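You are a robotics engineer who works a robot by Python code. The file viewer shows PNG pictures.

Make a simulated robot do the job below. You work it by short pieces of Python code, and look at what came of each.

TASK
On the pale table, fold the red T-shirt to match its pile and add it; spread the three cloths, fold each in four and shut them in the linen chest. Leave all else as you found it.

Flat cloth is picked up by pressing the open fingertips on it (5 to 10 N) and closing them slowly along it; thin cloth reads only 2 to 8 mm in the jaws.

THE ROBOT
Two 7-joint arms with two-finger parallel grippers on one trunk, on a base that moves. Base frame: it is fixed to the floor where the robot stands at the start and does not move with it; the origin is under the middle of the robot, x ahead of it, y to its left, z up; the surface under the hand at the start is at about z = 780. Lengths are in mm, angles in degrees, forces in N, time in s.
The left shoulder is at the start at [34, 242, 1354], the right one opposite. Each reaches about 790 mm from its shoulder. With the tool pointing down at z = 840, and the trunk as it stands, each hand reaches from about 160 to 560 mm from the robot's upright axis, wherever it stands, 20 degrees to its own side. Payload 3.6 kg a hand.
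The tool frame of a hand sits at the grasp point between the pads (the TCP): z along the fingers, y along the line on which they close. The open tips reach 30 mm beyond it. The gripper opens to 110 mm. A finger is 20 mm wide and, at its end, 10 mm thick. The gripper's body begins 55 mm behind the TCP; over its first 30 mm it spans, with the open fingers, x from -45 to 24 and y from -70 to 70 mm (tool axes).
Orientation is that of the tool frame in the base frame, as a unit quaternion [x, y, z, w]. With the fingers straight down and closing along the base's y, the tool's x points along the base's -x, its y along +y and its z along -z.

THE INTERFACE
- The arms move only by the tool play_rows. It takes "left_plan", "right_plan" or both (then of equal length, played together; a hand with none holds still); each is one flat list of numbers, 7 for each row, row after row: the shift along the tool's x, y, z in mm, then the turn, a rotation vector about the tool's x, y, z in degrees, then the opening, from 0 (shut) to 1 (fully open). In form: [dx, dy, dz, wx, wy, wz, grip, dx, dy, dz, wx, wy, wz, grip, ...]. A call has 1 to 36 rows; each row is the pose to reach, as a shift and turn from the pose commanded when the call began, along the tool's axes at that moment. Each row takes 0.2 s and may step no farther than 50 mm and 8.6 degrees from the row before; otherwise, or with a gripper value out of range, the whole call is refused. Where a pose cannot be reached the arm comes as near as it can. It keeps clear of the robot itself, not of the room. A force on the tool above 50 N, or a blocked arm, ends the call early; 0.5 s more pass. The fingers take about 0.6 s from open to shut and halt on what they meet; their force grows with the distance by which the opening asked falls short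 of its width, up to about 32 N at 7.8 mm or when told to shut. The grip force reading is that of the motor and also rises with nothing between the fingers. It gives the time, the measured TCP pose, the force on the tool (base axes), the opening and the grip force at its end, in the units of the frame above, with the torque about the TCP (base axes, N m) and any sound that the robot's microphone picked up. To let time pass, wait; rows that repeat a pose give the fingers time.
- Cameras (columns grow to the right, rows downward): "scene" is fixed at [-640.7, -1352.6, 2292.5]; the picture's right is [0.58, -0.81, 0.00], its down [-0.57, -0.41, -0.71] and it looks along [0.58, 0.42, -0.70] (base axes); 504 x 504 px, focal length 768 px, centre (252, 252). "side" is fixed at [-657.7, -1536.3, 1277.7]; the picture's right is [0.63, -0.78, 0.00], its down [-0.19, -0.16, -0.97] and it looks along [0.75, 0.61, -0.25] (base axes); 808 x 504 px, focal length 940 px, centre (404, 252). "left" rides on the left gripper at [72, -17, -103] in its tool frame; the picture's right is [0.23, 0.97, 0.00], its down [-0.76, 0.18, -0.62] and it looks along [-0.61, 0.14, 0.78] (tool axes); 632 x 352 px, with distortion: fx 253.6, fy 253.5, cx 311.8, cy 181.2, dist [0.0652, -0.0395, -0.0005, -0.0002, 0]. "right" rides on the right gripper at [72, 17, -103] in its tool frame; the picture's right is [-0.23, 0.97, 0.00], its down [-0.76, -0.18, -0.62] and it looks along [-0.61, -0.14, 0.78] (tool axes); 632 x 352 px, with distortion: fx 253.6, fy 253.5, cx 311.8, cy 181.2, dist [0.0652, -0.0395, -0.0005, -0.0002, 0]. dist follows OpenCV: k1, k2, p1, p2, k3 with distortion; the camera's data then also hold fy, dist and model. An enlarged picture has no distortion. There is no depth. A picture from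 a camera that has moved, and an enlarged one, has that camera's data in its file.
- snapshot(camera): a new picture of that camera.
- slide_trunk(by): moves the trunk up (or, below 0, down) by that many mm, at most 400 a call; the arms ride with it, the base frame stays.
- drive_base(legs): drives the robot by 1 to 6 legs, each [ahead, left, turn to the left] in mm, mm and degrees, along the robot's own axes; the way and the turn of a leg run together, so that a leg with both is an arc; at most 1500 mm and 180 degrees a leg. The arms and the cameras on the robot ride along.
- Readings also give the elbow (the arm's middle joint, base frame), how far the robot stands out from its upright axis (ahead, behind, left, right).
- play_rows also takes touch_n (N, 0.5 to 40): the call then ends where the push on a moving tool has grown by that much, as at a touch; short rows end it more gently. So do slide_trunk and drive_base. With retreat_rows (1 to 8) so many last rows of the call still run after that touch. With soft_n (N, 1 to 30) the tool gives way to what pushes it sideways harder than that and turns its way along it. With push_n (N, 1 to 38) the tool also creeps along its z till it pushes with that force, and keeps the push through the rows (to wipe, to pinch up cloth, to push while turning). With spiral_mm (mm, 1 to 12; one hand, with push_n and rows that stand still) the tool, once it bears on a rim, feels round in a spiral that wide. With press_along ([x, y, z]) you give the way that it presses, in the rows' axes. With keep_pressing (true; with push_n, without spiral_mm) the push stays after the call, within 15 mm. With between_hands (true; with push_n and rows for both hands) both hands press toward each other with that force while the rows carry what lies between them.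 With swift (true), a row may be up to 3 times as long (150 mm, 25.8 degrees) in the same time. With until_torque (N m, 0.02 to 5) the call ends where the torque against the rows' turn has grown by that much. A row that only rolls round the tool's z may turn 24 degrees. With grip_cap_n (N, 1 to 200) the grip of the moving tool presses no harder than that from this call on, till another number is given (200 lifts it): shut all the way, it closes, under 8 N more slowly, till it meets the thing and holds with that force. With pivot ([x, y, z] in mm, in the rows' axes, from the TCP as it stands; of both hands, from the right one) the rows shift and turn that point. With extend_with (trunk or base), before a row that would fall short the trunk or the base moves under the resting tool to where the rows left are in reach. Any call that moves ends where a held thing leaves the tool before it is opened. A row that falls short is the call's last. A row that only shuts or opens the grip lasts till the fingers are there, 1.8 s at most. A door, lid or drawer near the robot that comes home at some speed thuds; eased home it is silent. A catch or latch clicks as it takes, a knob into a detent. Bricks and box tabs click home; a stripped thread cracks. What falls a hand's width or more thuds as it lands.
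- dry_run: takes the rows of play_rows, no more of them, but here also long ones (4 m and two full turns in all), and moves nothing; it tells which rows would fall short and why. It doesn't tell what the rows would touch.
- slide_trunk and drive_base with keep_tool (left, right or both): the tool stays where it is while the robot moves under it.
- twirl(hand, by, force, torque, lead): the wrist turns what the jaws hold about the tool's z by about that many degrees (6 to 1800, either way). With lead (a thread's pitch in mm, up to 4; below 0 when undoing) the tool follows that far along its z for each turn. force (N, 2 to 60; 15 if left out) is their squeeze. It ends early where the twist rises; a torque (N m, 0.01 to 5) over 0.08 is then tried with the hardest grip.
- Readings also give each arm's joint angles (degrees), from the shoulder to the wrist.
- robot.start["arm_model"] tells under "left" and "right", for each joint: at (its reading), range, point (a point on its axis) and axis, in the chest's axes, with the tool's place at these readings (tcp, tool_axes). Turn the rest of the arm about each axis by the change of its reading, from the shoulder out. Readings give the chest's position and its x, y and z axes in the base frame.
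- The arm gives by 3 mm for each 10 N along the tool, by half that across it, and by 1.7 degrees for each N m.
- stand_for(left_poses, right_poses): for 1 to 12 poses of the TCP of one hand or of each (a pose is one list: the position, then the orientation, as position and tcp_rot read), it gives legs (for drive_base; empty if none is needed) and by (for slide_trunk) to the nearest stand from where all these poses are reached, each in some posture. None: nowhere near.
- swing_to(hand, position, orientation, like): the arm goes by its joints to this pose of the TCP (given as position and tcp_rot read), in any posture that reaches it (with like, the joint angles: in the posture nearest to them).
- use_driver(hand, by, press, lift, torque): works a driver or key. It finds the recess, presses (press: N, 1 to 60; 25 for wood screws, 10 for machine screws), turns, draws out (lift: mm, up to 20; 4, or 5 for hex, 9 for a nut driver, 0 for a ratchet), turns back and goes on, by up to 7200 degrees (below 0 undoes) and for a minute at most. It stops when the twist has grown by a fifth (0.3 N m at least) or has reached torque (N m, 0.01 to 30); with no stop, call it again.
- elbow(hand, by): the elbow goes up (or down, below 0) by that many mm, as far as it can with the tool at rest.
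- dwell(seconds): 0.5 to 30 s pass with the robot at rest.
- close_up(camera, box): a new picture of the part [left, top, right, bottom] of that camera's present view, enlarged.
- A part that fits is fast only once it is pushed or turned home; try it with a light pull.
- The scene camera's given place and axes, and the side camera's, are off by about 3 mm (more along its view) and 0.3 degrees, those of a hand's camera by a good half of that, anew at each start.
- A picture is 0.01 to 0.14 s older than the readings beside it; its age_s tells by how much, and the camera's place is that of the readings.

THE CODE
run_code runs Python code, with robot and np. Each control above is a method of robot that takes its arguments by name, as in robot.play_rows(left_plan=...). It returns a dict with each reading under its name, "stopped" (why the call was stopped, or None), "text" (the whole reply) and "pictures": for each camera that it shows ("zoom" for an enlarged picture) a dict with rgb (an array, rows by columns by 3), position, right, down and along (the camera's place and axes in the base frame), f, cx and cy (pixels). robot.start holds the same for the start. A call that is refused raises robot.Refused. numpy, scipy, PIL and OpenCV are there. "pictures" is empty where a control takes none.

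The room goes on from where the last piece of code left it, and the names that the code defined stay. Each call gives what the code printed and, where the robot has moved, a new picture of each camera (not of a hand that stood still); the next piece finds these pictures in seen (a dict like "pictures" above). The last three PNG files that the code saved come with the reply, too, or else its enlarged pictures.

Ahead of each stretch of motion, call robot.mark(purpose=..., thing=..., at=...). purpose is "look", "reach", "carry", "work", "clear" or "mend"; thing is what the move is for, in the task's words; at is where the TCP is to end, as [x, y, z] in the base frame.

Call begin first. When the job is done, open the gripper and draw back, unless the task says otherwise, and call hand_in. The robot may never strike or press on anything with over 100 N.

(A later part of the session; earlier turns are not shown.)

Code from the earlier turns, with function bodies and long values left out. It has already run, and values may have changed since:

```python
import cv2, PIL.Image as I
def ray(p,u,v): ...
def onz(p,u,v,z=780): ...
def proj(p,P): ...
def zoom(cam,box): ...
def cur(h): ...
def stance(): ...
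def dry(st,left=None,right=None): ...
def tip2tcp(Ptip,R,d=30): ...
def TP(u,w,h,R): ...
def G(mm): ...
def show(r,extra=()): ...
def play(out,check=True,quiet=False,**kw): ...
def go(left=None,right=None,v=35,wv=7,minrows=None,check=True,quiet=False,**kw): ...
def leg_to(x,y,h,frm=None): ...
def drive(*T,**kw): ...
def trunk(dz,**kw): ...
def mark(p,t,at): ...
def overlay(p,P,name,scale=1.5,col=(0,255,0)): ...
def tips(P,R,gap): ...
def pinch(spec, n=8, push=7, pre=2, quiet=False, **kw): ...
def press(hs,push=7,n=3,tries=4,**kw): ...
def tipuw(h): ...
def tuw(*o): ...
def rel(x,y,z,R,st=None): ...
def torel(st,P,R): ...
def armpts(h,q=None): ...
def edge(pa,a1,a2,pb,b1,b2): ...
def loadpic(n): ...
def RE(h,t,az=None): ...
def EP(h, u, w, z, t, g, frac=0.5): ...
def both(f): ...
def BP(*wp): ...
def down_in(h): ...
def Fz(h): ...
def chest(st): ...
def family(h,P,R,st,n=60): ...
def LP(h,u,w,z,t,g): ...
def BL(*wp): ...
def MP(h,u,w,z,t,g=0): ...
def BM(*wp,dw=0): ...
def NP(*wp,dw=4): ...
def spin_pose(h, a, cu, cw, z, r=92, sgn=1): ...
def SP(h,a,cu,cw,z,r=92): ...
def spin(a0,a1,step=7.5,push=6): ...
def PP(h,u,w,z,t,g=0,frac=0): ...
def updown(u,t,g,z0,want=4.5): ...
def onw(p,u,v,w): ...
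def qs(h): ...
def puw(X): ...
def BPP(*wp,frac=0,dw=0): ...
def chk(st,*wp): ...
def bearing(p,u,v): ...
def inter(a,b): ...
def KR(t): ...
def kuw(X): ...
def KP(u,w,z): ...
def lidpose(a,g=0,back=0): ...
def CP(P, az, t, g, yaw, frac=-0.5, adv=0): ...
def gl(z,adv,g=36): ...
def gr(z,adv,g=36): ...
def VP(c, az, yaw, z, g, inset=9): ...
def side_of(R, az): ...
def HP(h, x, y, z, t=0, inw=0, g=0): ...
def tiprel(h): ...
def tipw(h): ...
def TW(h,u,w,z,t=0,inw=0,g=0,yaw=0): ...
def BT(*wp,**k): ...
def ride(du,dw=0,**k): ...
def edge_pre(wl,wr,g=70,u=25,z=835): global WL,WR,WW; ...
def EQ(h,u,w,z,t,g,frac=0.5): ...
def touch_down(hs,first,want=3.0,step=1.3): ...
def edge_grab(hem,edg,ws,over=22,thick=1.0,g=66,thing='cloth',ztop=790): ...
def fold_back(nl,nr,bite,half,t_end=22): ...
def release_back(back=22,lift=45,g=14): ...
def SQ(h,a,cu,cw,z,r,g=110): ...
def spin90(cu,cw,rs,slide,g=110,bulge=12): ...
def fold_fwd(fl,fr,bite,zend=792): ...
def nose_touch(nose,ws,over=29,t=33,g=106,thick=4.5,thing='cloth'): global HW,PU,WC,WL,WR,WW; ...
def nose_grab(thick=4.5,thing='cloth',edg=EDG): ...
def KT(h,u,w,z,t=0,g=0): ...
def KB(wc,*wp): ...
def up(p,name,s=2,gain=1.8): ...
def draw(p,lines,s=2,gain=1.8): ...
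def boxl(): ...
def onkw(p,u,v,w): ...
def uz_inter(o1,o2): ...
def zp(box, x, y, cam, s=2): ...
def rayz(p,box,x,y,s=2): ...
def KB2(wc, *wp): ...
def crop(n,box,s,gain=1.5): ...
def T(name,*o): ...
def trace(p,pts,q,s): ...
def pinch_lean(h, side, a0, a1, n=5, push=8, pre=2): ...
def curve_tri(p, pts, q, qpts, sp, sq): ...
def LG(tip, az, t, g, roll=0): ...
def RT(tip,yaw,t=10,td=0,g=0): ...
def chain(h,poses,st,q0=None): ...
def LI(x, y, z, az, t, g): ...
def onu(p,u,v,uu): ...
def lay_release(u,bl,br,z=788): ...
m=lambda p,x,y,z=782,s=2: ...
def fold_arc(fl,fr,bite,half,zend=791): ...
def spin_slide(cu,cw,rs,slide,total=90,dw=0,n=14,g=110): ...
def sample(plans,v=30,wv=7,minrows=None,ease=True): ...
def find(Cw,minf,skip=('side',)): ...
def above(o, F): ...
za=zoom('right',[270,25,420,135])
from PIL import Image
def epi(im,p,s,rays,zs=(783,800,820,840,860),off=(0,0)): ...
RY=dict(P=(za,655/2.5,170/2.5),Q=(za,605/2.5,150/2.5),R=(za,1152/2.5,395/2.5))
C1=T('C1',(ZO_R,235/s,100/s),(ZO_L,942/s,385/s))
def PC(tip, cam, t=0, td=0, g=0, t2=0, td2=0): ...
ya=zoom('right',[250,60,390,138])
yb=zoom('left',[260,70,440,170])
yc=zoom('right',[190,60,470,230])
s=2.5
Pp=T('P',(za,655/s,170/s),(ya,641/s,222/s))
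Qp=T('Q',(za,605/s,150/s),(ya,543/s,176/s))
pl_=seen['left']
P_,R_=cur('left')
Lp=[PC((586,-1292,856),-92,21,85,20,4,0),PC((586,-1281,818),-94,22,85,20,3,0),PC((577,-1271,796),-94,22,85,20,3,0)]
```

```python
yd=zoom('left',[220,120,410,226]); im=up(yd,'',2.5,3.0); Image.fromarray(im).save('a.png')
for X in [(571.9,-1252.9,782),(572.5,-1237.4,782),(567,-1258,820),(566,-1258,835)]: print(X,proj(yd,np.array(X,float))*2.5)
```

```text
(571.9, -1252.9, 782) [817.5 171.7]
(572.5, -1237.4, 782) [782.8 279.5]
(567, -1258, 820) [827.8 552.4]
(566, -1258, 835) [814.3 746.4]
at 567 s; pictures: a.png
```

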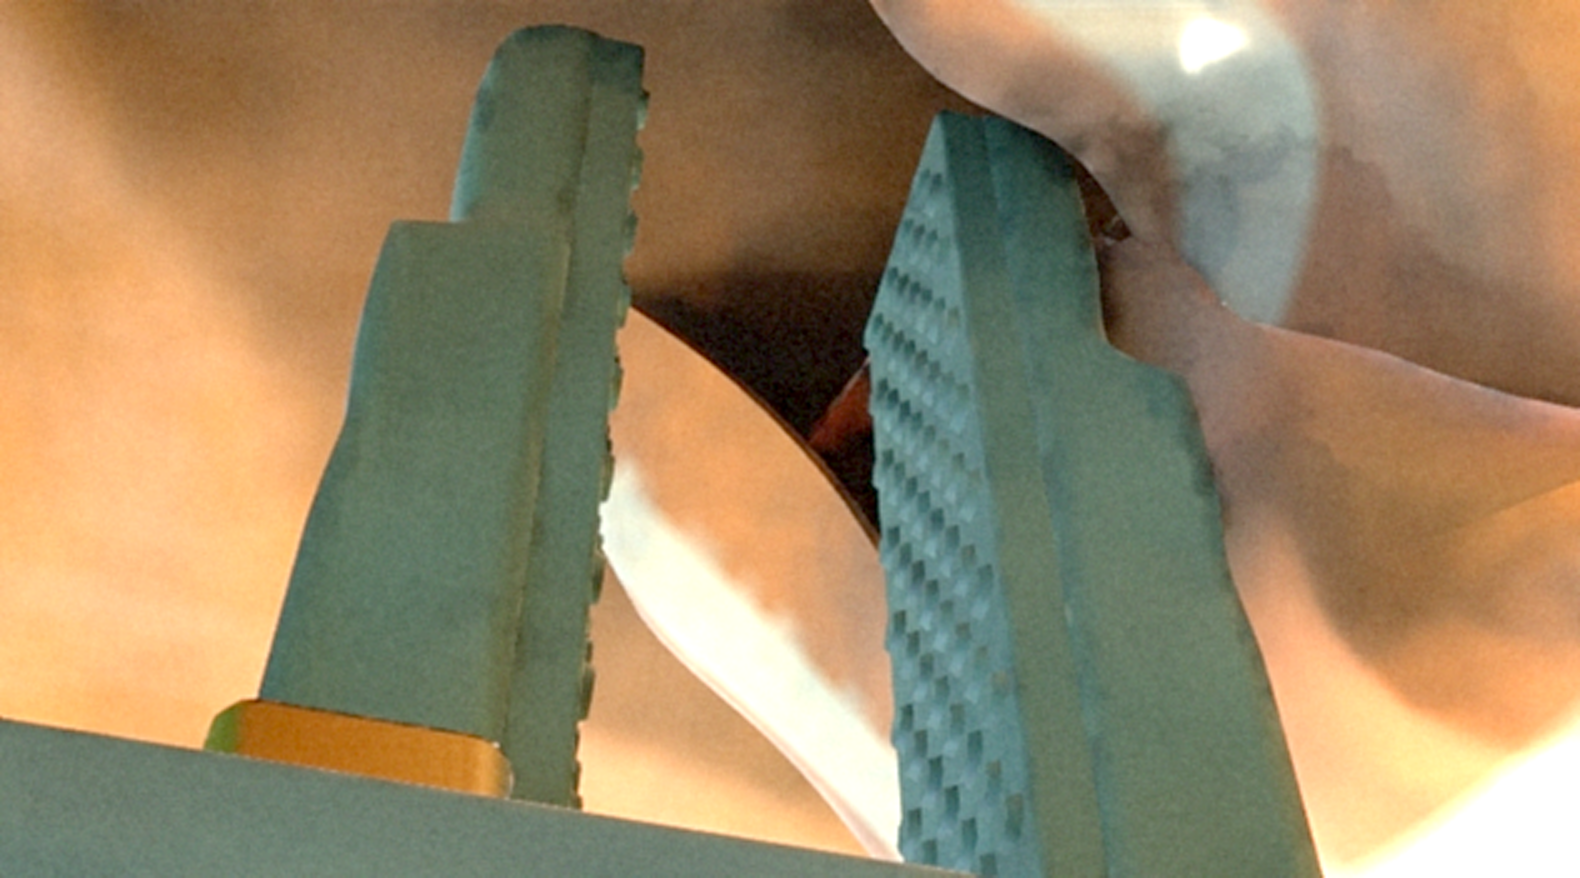

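```python
s=2.5
for a,b in [(630,305),(720,375),(810,450),(880,545),(615,460),(605,550),(650,625),(780,750),(880,858),(890,720)]:
    print((a,b),[onz(yd,a/s,b/s,z).round(0) for z in (783,795,810,825)])
Image.fromarray(up(yd,'',2.5,1.7)).save('a.png')
ye=zoom('right',[190,100,400,240]); Image.fromarray(up(ye,'',2.5,1.7)).save('b.png')
print(proj(ye,np.array([[590,-1245,783.],[565,-1250,820]]))*s)
```

```text
(630, 305) [array([  586., -1230.,   783.]), array([  585., -1248.,   795.]), array([  584., -1269.,   810.]), array([  583., -1290.,   825.])]
(720, 375) [array([  576., -1222.,   783.]), array([  576., -1240.,   795.]), array([  577., -1263.,   810.]), array([  577., -1285.,   825.])]
(810, 450) [array([  566., -1212.,   783.]), array([  567., -1231.,   795.]), array([  569., -1255.,   810.]), array([  571., -1279.,   825.])]
(880, 545) [array([  556., -1196.,   783.]), array([  558., -1217.,   795.]), array([  562., -1243.,   810.]), array([  565., -1269.,   825.])]
(615, 460) [array([  585., -1203.,   783.]), array([  584., -1223.,   795.]), array([  583., -1248.,   810.]), array([  583., -1273.,   825.])]
(605, 550) [array([  584., -1183.,   783.]), array([  584., -1206.,   795.]), array([  583., -1233.,   810.]), array([  582., -1261.,   825.])]
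(650, 625) [array([  578., -1167.,   783.]), array([  578., -1191.,   795.]), array([  578., -1221.,   810.]), array([  578., -1251.,   825.])]
(780, 750) [array([  558., -1139.,   783.]), array([  560., -1166.,   795.]), array([  563., -1200.,   810.]), array([  566., -1234.,   825.])]
(880, 858) [array([  539., -1109.,   783.]), array([  543., -1139.,   795.]), array([  549., -1177.,   810.]), array([  554., -1215.,   825.])]
(890, 720) [array([  546., -1154.,   783.]), array([  550., -1180.,   795.]), array([  555., -1211.,   810.]), array([  559., -1243.,   825.])]
[[732.8 522.8]
 [821.4 632.6]]
at 567 s; pictures: a.png, b.png
```

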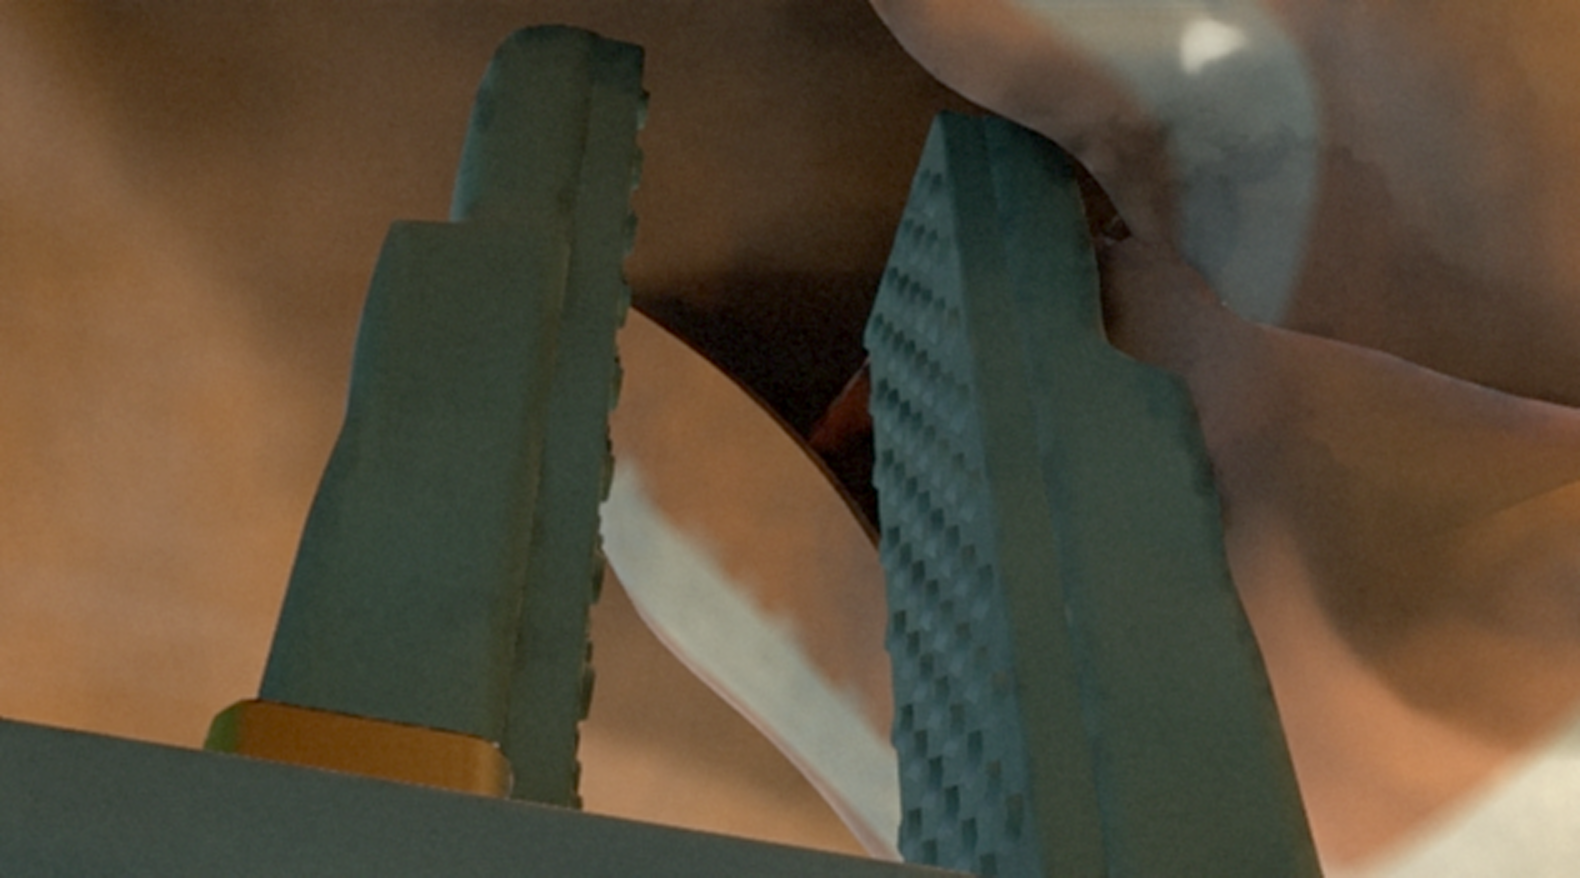

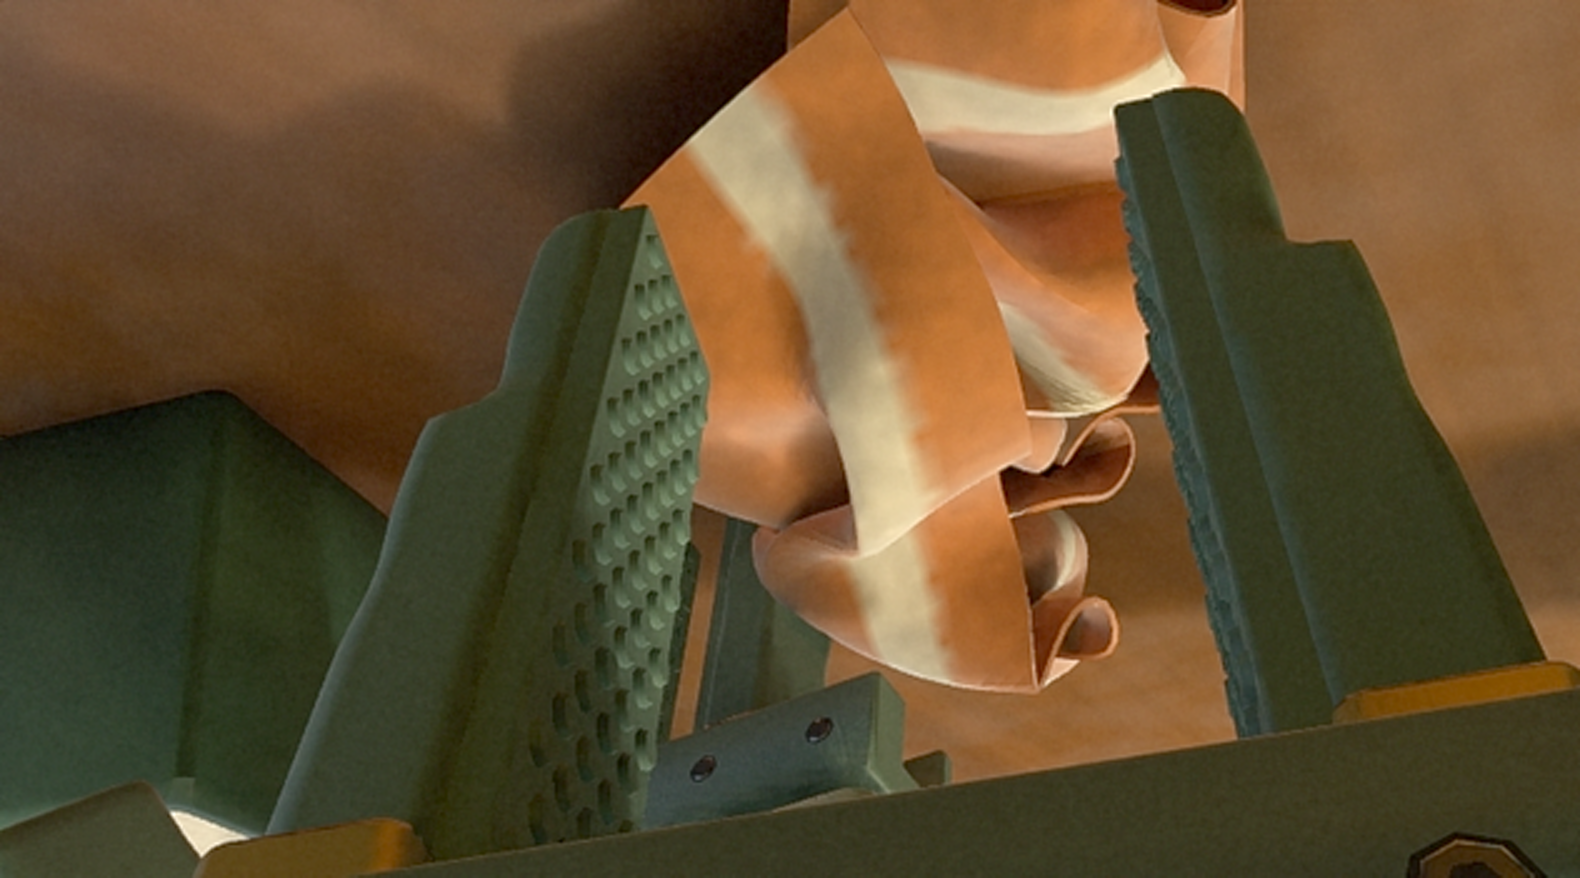

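```python
Lp=[PC((582,-1280,835),-88,19,85,26,2,0),PC((586,-1262,866),-50,11,85,30),PC((588,-1243,868),-2,4,85,32),PC((588,-1232,850),45,0,85,32)]
Rp=[PC((454,-1411,862),-104,26,71,39),PC((462,-1413,858),-76,29,74,36),PC((472,-1415,848),-44,32,78,33),PC((482,-1414,830),-10,36,80,30)]
st=stance(); chain('left',Lp,st); chain('right',Rp,st); print(dry(None,left=Lp,right=Rp))
```

```text
left worst 0.1 [  61.   -5.  -71.   55.   91. -131. -141.] [  496. -1074.  1082.]
left worst 0.3 [  61.    6.  -69.   73.   98. -132.  -99.] [  526. -1020.  1080.]
left worst 0.3 [  59.   15.  -68.   84.   96. -124.  -54.] [ 537. -973. 1075.]
left worst 0.2 [  56.   19.  -67.   88.   91. -117.  -12.] [ 533. -948. 1063.]
right worst 0.1 [  29.   30.  -33.  104.   97. -112.  -25.] [  141. -1541.  1004.]
right worst 0.1 [  29.   28.  -30.   99.   99. -113.  -56.] [  148. -1534.  1000.]
right worst 0.1 [  30.   24.  -27.   92.  101. -115.  -92.] [  161. -1521.   995.]
right worst 0.2 [  29.   20.  -23.   84.  101. -116. -132.] [  173. -1503.   988.]
every row is in reach
at 567 s; pictures: scene, side
```

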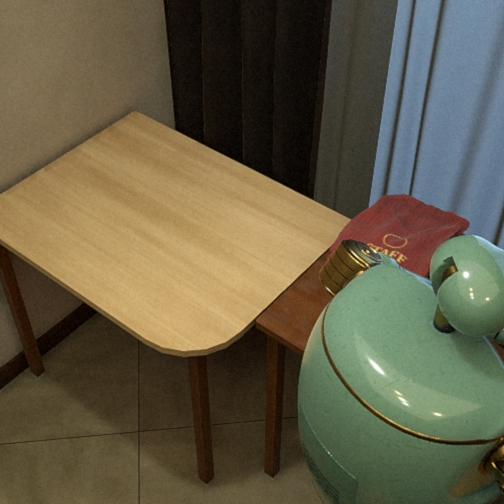

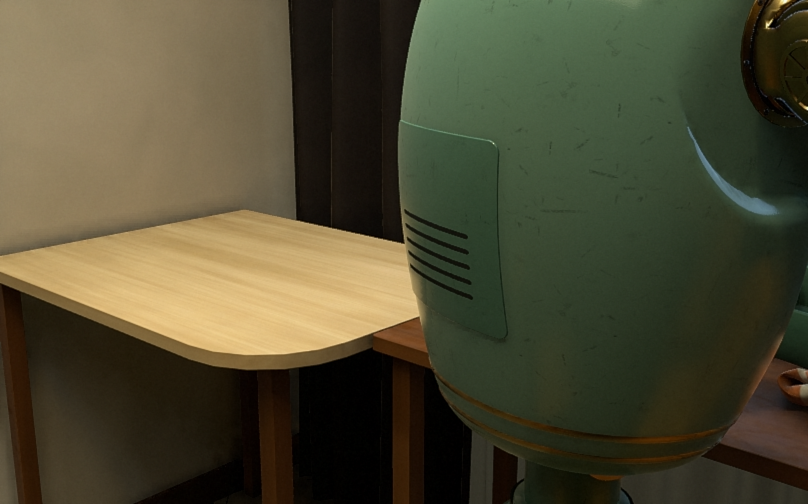

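```python
mark('reach','orange cloth',(585,-1228,813))
r=go(left=Lp,right=Rp,wv=8,v=25)
```

```text
t=572.5 stopped=None
  left p=[589.5, -1232.4, 880.4] F=[-0.5, 0.2, -0.7] gap=30.7 gf=0.0
  right p=[479.1, -1431.7, 854.5] F=[-1.0, 0.3, 0.5] gap=31.4 gf=0.0
  left joints allow a turn about the tool's z of: [160.0, -180.0] | right joints allow a turn about the tool's z of: [310.0, -40.0]
at 573 s; pictures: scene, right, left, side
```

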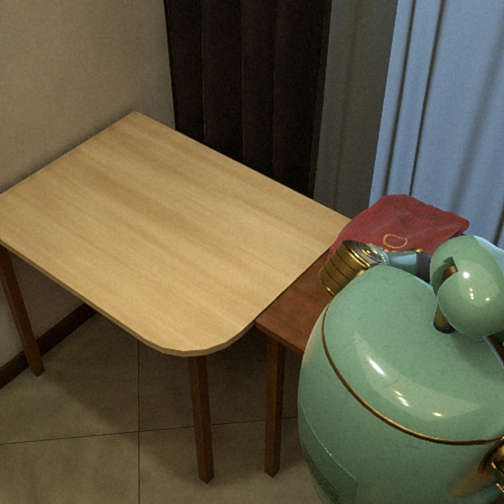

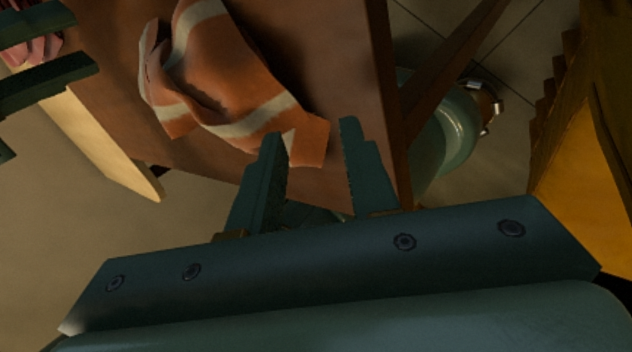

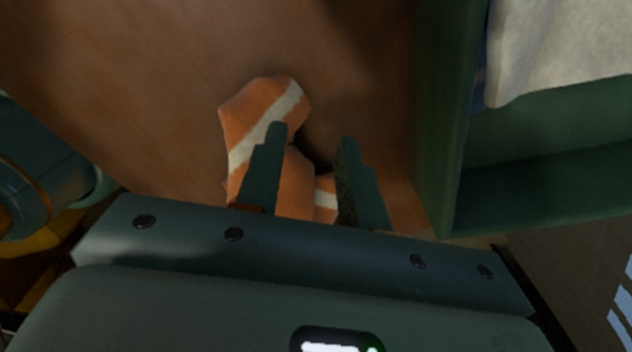

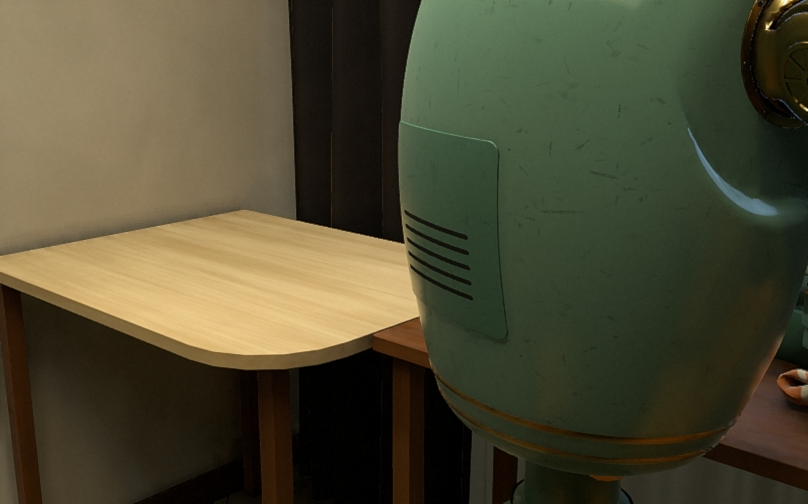

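```python
xa=zoom('left',[200,60,400,171]); xb=zoom('right',[220,80,380,169]); xc=zoom('right',[90,0,370,156])
Image.fromarray(up(xa,'',2.5,1.8)).save('a.png'); Image.fromarray(up(xb,'',2.5,1.9)).save('b.png'); Image.fromarray(up(xc,'',2.5,1.9)).save('c.png')
print(proj(xb,Pp)*2.5,proj(xb,Qp)*2.5)
```

```text
[1054.2  515.5] [1106.7  441. ]
at 573 s; pictures: a.png, b.png, c.png
```

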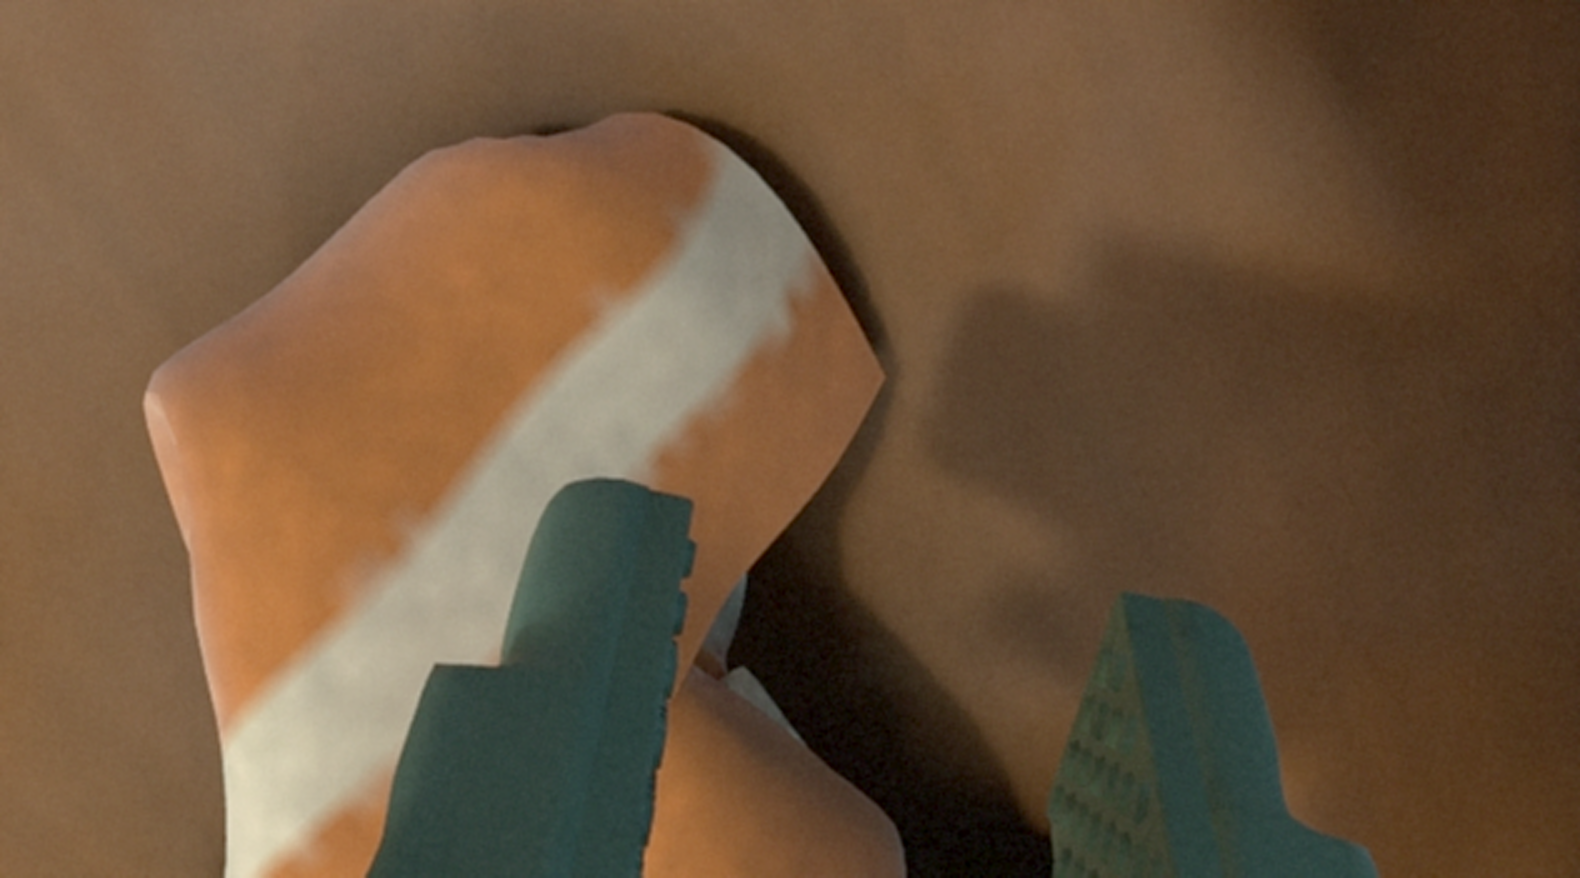

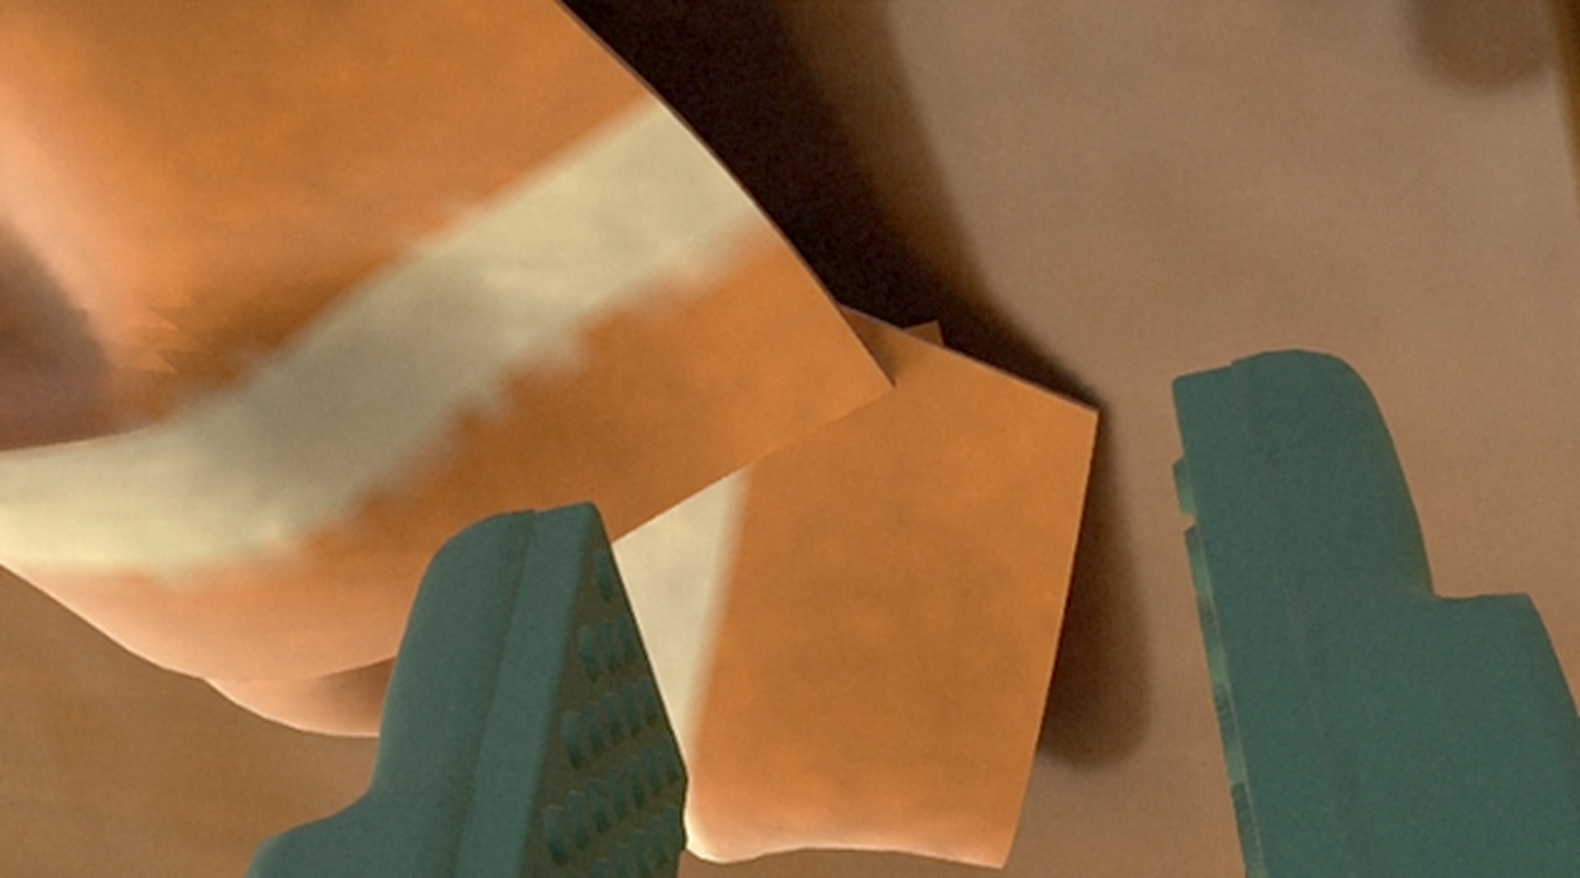

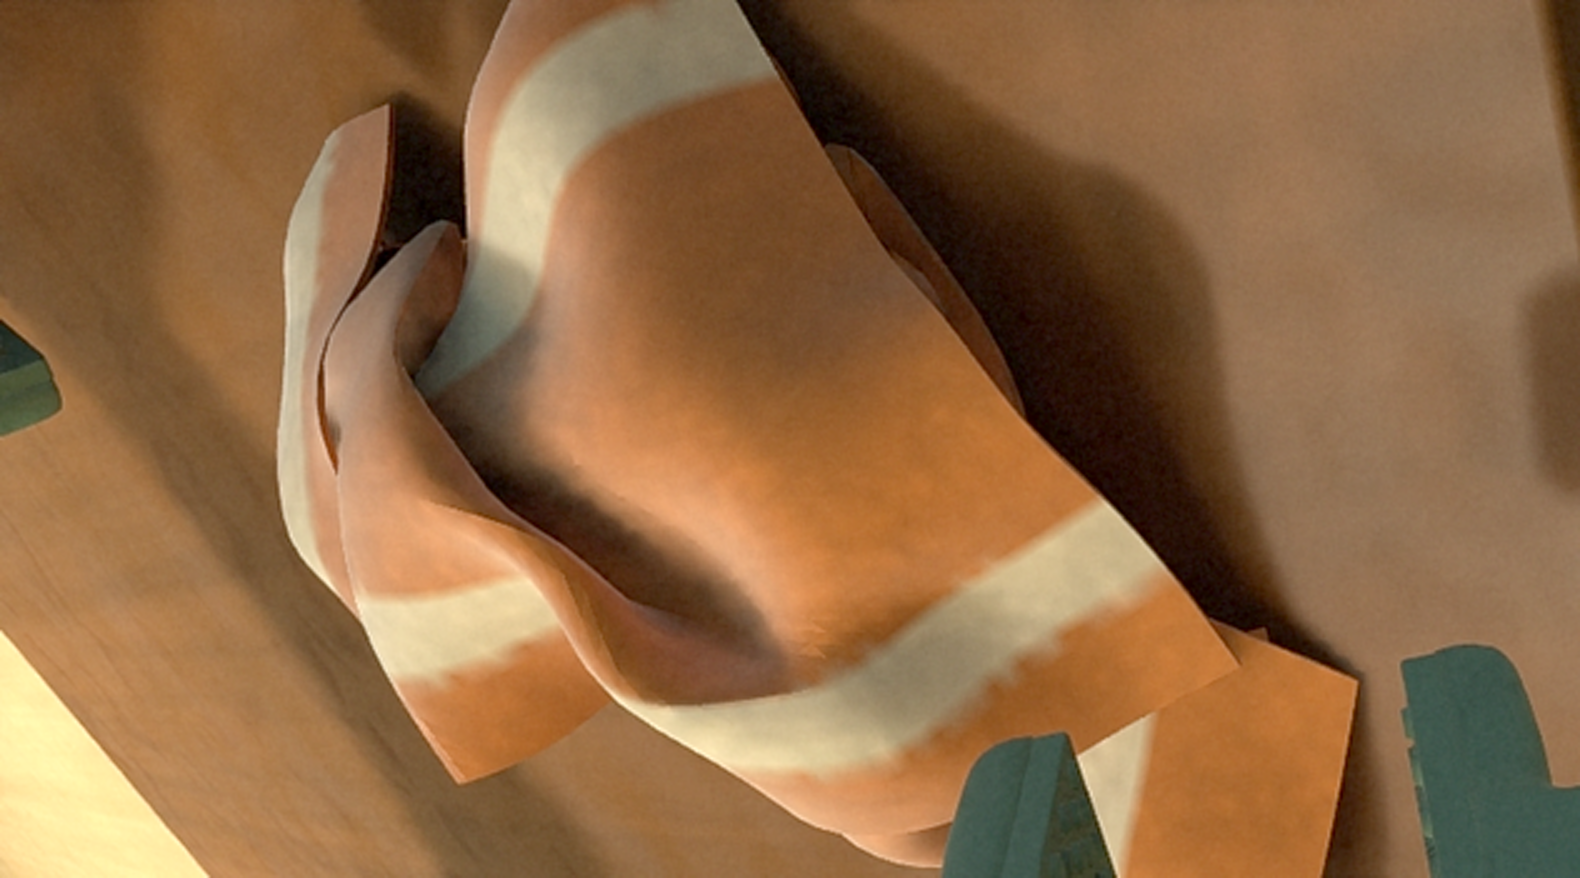

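```python
s=2.5
C1=T('C1',(xa,885/s,377/s),(xc,390/s,103/s))
print('own',onz(xa,885/s,377/s,783),onz(xc,390/s,103/s,783))
T('stripe',(xa,818/s,250/s),(xc,335/s,135/s))
print('hem'); curve_tri(xa,[(850,440),(810,500),(750,570),(700,655)],xc,[(390,103),(390,180),(380,245),(350,300),(325,360),(320,410),(335,470)],s,s)
print('stripe hem side'); curve_tri(xa,[(790,305),(720,400),(650,470)],xc,[(335,135),(325,180),(318,260),(305,340),(303,440),(312,540)],s,s)
# P: from the right camera now and ye (taken while the left housing pressed)
for z in (787,792,797,802): print(z,onz(xb,893/s,385/s,z).round(1),onz(xb,762/s,215/s,z+3).round(1),onz(xb,655/s,97/s,z+7).round(1))
print('Q',onz(xb,1098/s,412/s,783.7),Qp)
T('P',(xb,893/s,385/s),(ye,850/s,8/s)); T('s1',(xb,762/s,215/s),(ye,757/s,80/s)); T('s2',(xb,655/s,97/s),(ye,685/s,143/s))
print('Qedge',onz(xb,840/s,305/s,790),onz(xb,840/s,305/s,784),onz(xb,938/s,322/s,783))
```

```text
C1 [  586.  -1239.5   786.3] [0.7 0.7]
own [  584.6 -1240.6   783. ] [  587.8 -1233.5   783. ]
stripe [  587.4 -1223.9   790. ] [0. 0.]
hem
(850, 440) [  580. -1241.   792.] [0. 0.]
(810, 500) [  575. -1243.   797.] [0.1 0.1]
(750, 570) [  568. -1243.   804.] [0. 0.]
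(700, 655) [  562. -1244.   814.] [0. 0.]
stripe hem side
(790, 305) [  583. -1226.   795.] [0. 0.]
(720, 400) [  575. -1227.   803.] [0.1 0.1]
(650, 470) [  567. -1227.   810.] [0.1 0.1]
787 [  475. -1376.   787.] [  491.4 -1372.5   790. ] [  502.9 -1370.8   794. ]
792 [  477.3 -1381.    792. ] [  493.1 -1377.7   795. ] [  504.2 -1376.3   799. ]
797 [  479.5 -1386.    797. ] [  494.8 -1383.    800. ] [  505.5 -1381.7   804. ]
802 [  481.7 -1391.1   802. ] [  496.5 -1388.3   805. ] [  506.8 -1387.2   809. ]
Q [  469.7 -1392.6   783.7] [  467.2 -1392.5   783.7]
P [  474.7 -1373.    787.6] [2.6 2.6]
s1 [  491.6 -1371.5   791.3] [1.6 1.6]
s2 [  503.8 -1372.9   797.7] [1.3 1.3]
Qedge [  483.4 -1376.8   790. ] [  481.1 -1370.7   784. ] [  478.2 -1379.4   783. ]
at 573 s; pictures: none, as the robot has not moved
```

```python
c=np.array([585.5,-1240.]); az=137
V=VP(c,az,az+90,786,27,2); print(V[0],V[1].apply([1,0,0]))
mark('reach','orange cloth',V[0])
r=go(left=[(V[0]+[2,-2,28],V[1],V[2]),V],v=[25,14],touch_n=6)
press(['left'],7)
```

```text
[  574.2 -1229.4   816. ] [0.7 0.7 0. ]
t=575.7 stopped=None
  left p=[574.0, -1229.4, 815.9] F=[-0.2, -0.1, 0.0] gap=27.8 gf=0.4
  right p=[479.0, -1431.7, 854.5] F=[-1.0, 0.2, 0.5] gap=31.4 gf=0.0
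  left joints allow a turn about the tool's z of: [150.0, -210.0]
press [('left', 814.6, [0.3, 0.8, 7.6])] 576.4
at 576 s; pictures: scene, left, side
```

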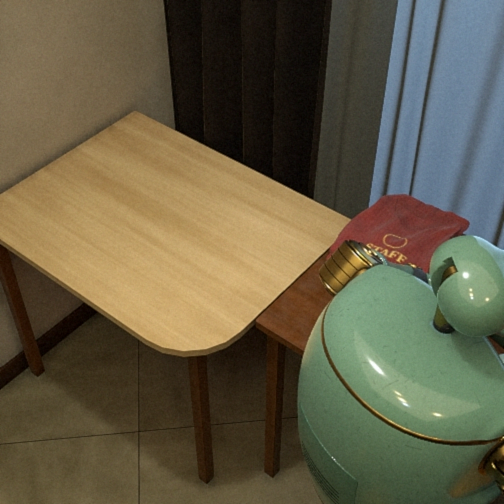

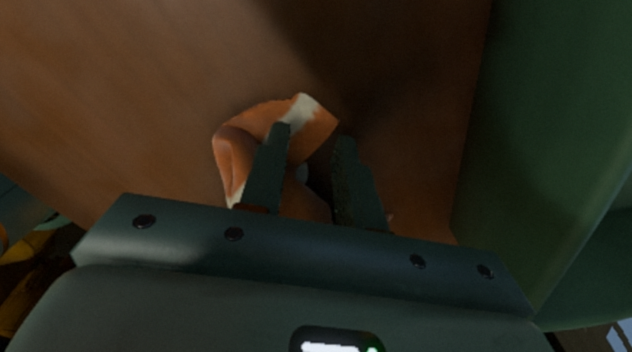

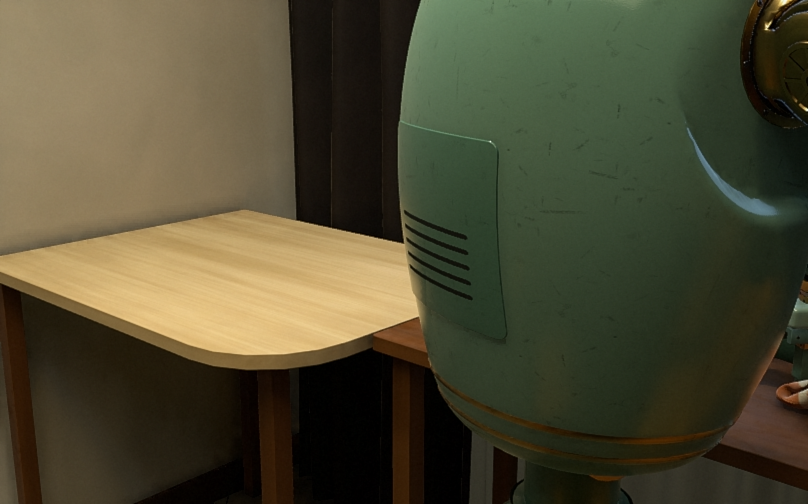

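```python
xa=zoom('left',[230,85,390,174]); xc=zoom('right',[90,0,370,156])
Image.fromarray(up(xa,'',2.5,2.0)).save('a.png'); Image.fromarray(up(xc,'',2.5,1.9)).save('c.png')
P_,R_=cur('left')
im=up(xa,'',2.5,2.0)
for y in (-13.9,13.9):
    for x in (-10,10):
        uv=proj(xa,P_+R_.apply([x,y,30]))*2.5; cv2.circle(im,(int(uv[0]),int(uv[1])),4,(0,255,0),-1)
Image.fromarray(im).save('a.png')
```

```text
at 576 s; pictures: c.png, a.png
```

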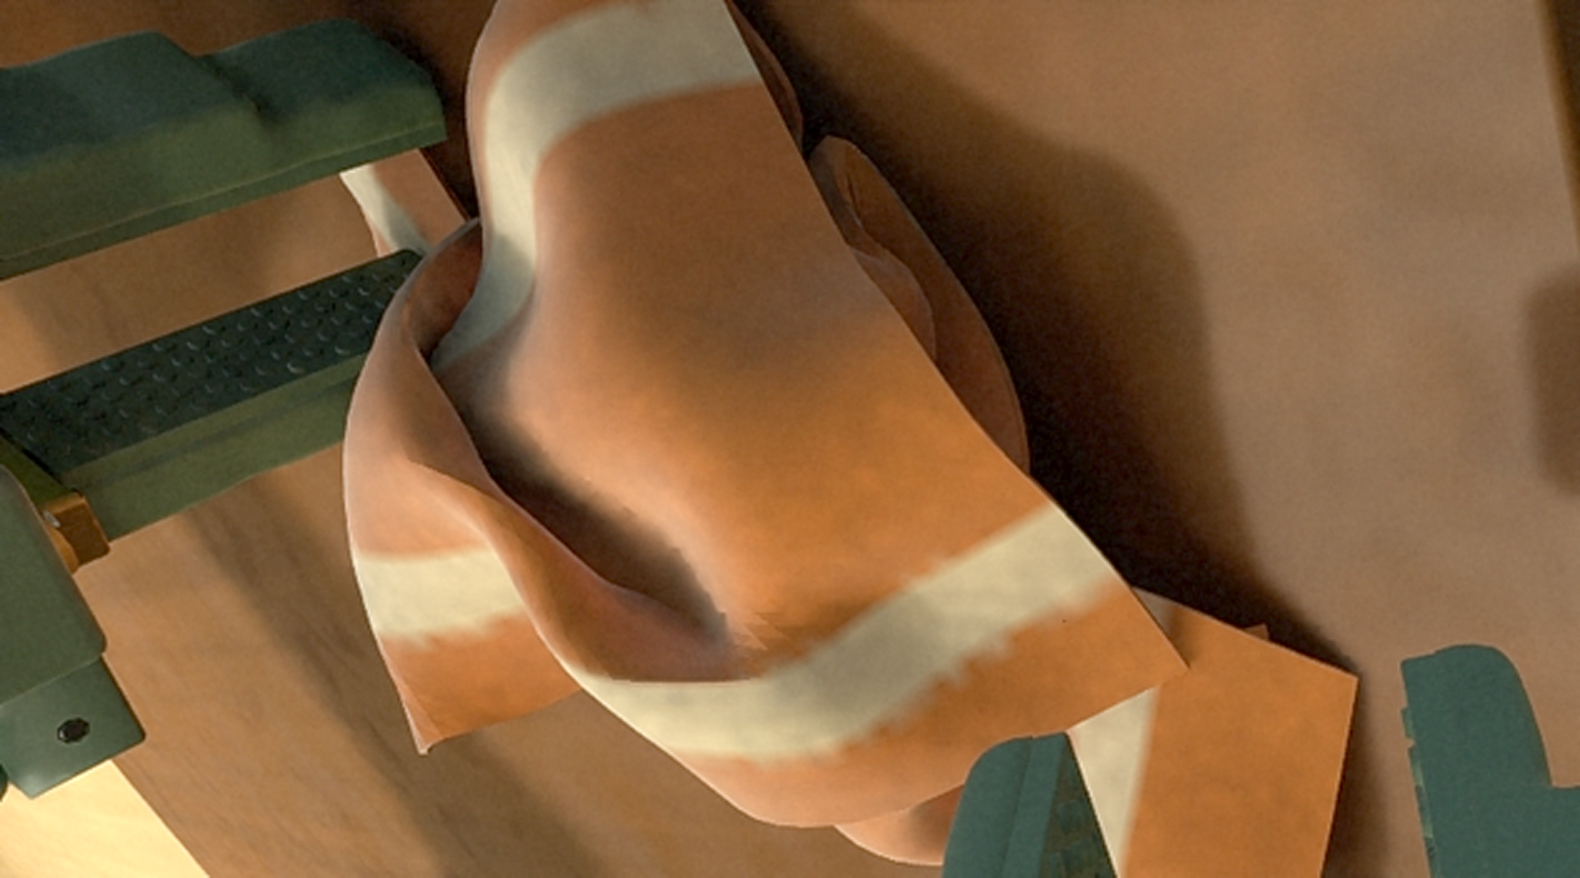

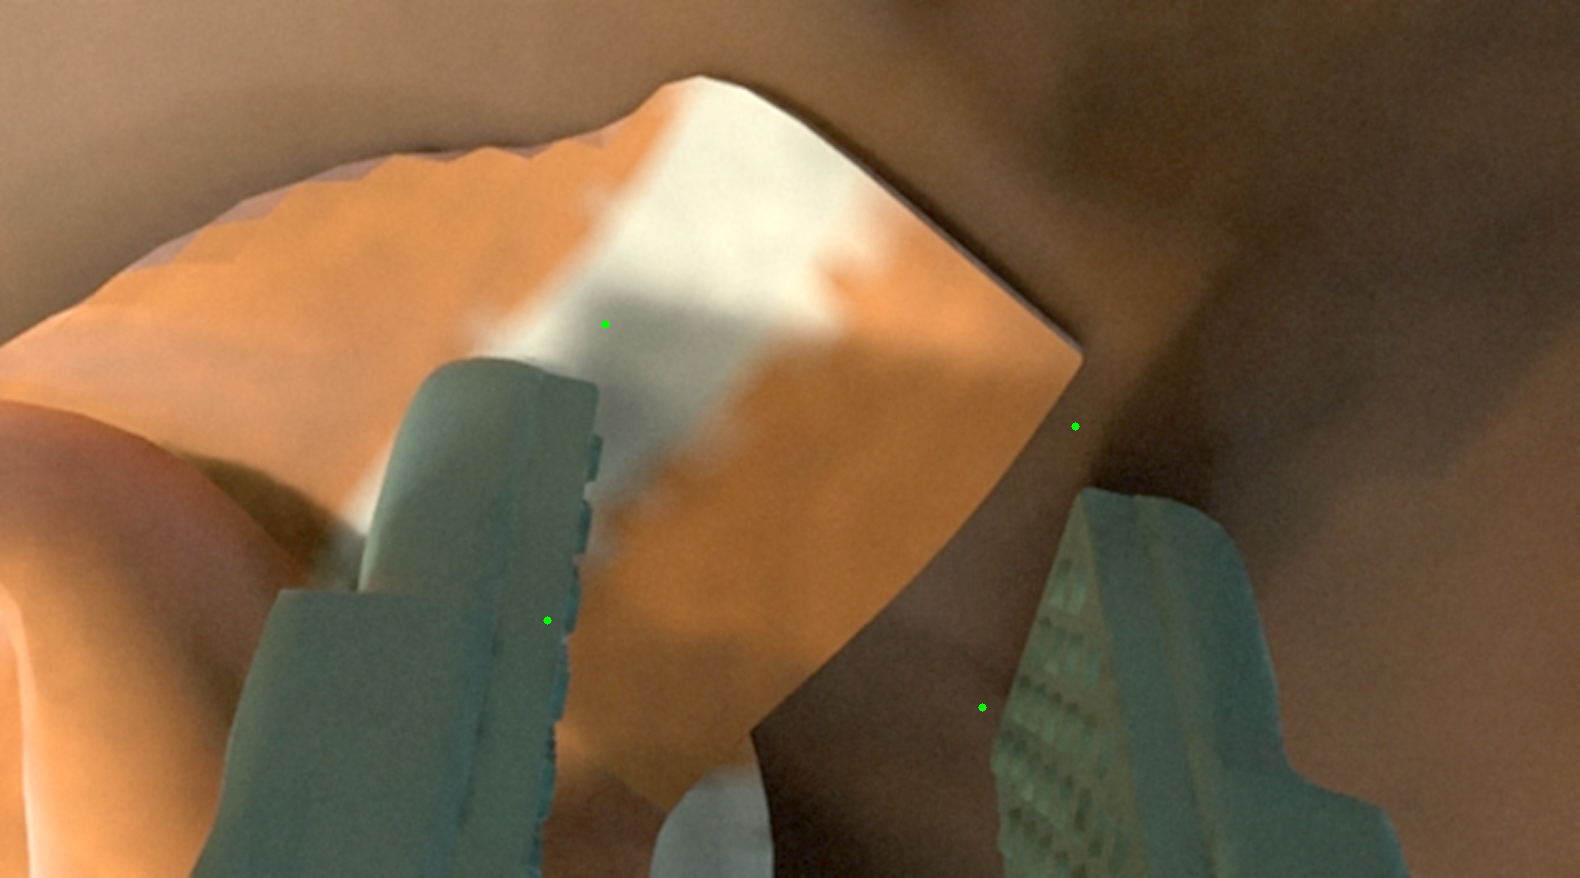

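```python
sd=side_of(cur('left')[1],137); print(sd)
mark('reach','orange cloth',cur('left')[0]+[-9,9,0])
r=pinch_lean('left',sd,6,8)
xa=zoom('left',[230,85,390,174]); Image.fromarray(up(xa,'',2.5,2.0)).save('a.png')
```

```text
-1
t=578.2 stopped=None
  left p=[568.6, -1225.7, 813.2] F=[1.3, -1.5, 7.1] gap=4.8 gf=3.6
  right p=[478.8, -1431.7, 854.2] F=[-1.1, 0.1, 0.5] gap=31.4 gf=0.1
  left joints allow a turn about the tool's z of: [150.0, -190.0]
at 578 s; pictures: scene, left, side, a.png
```

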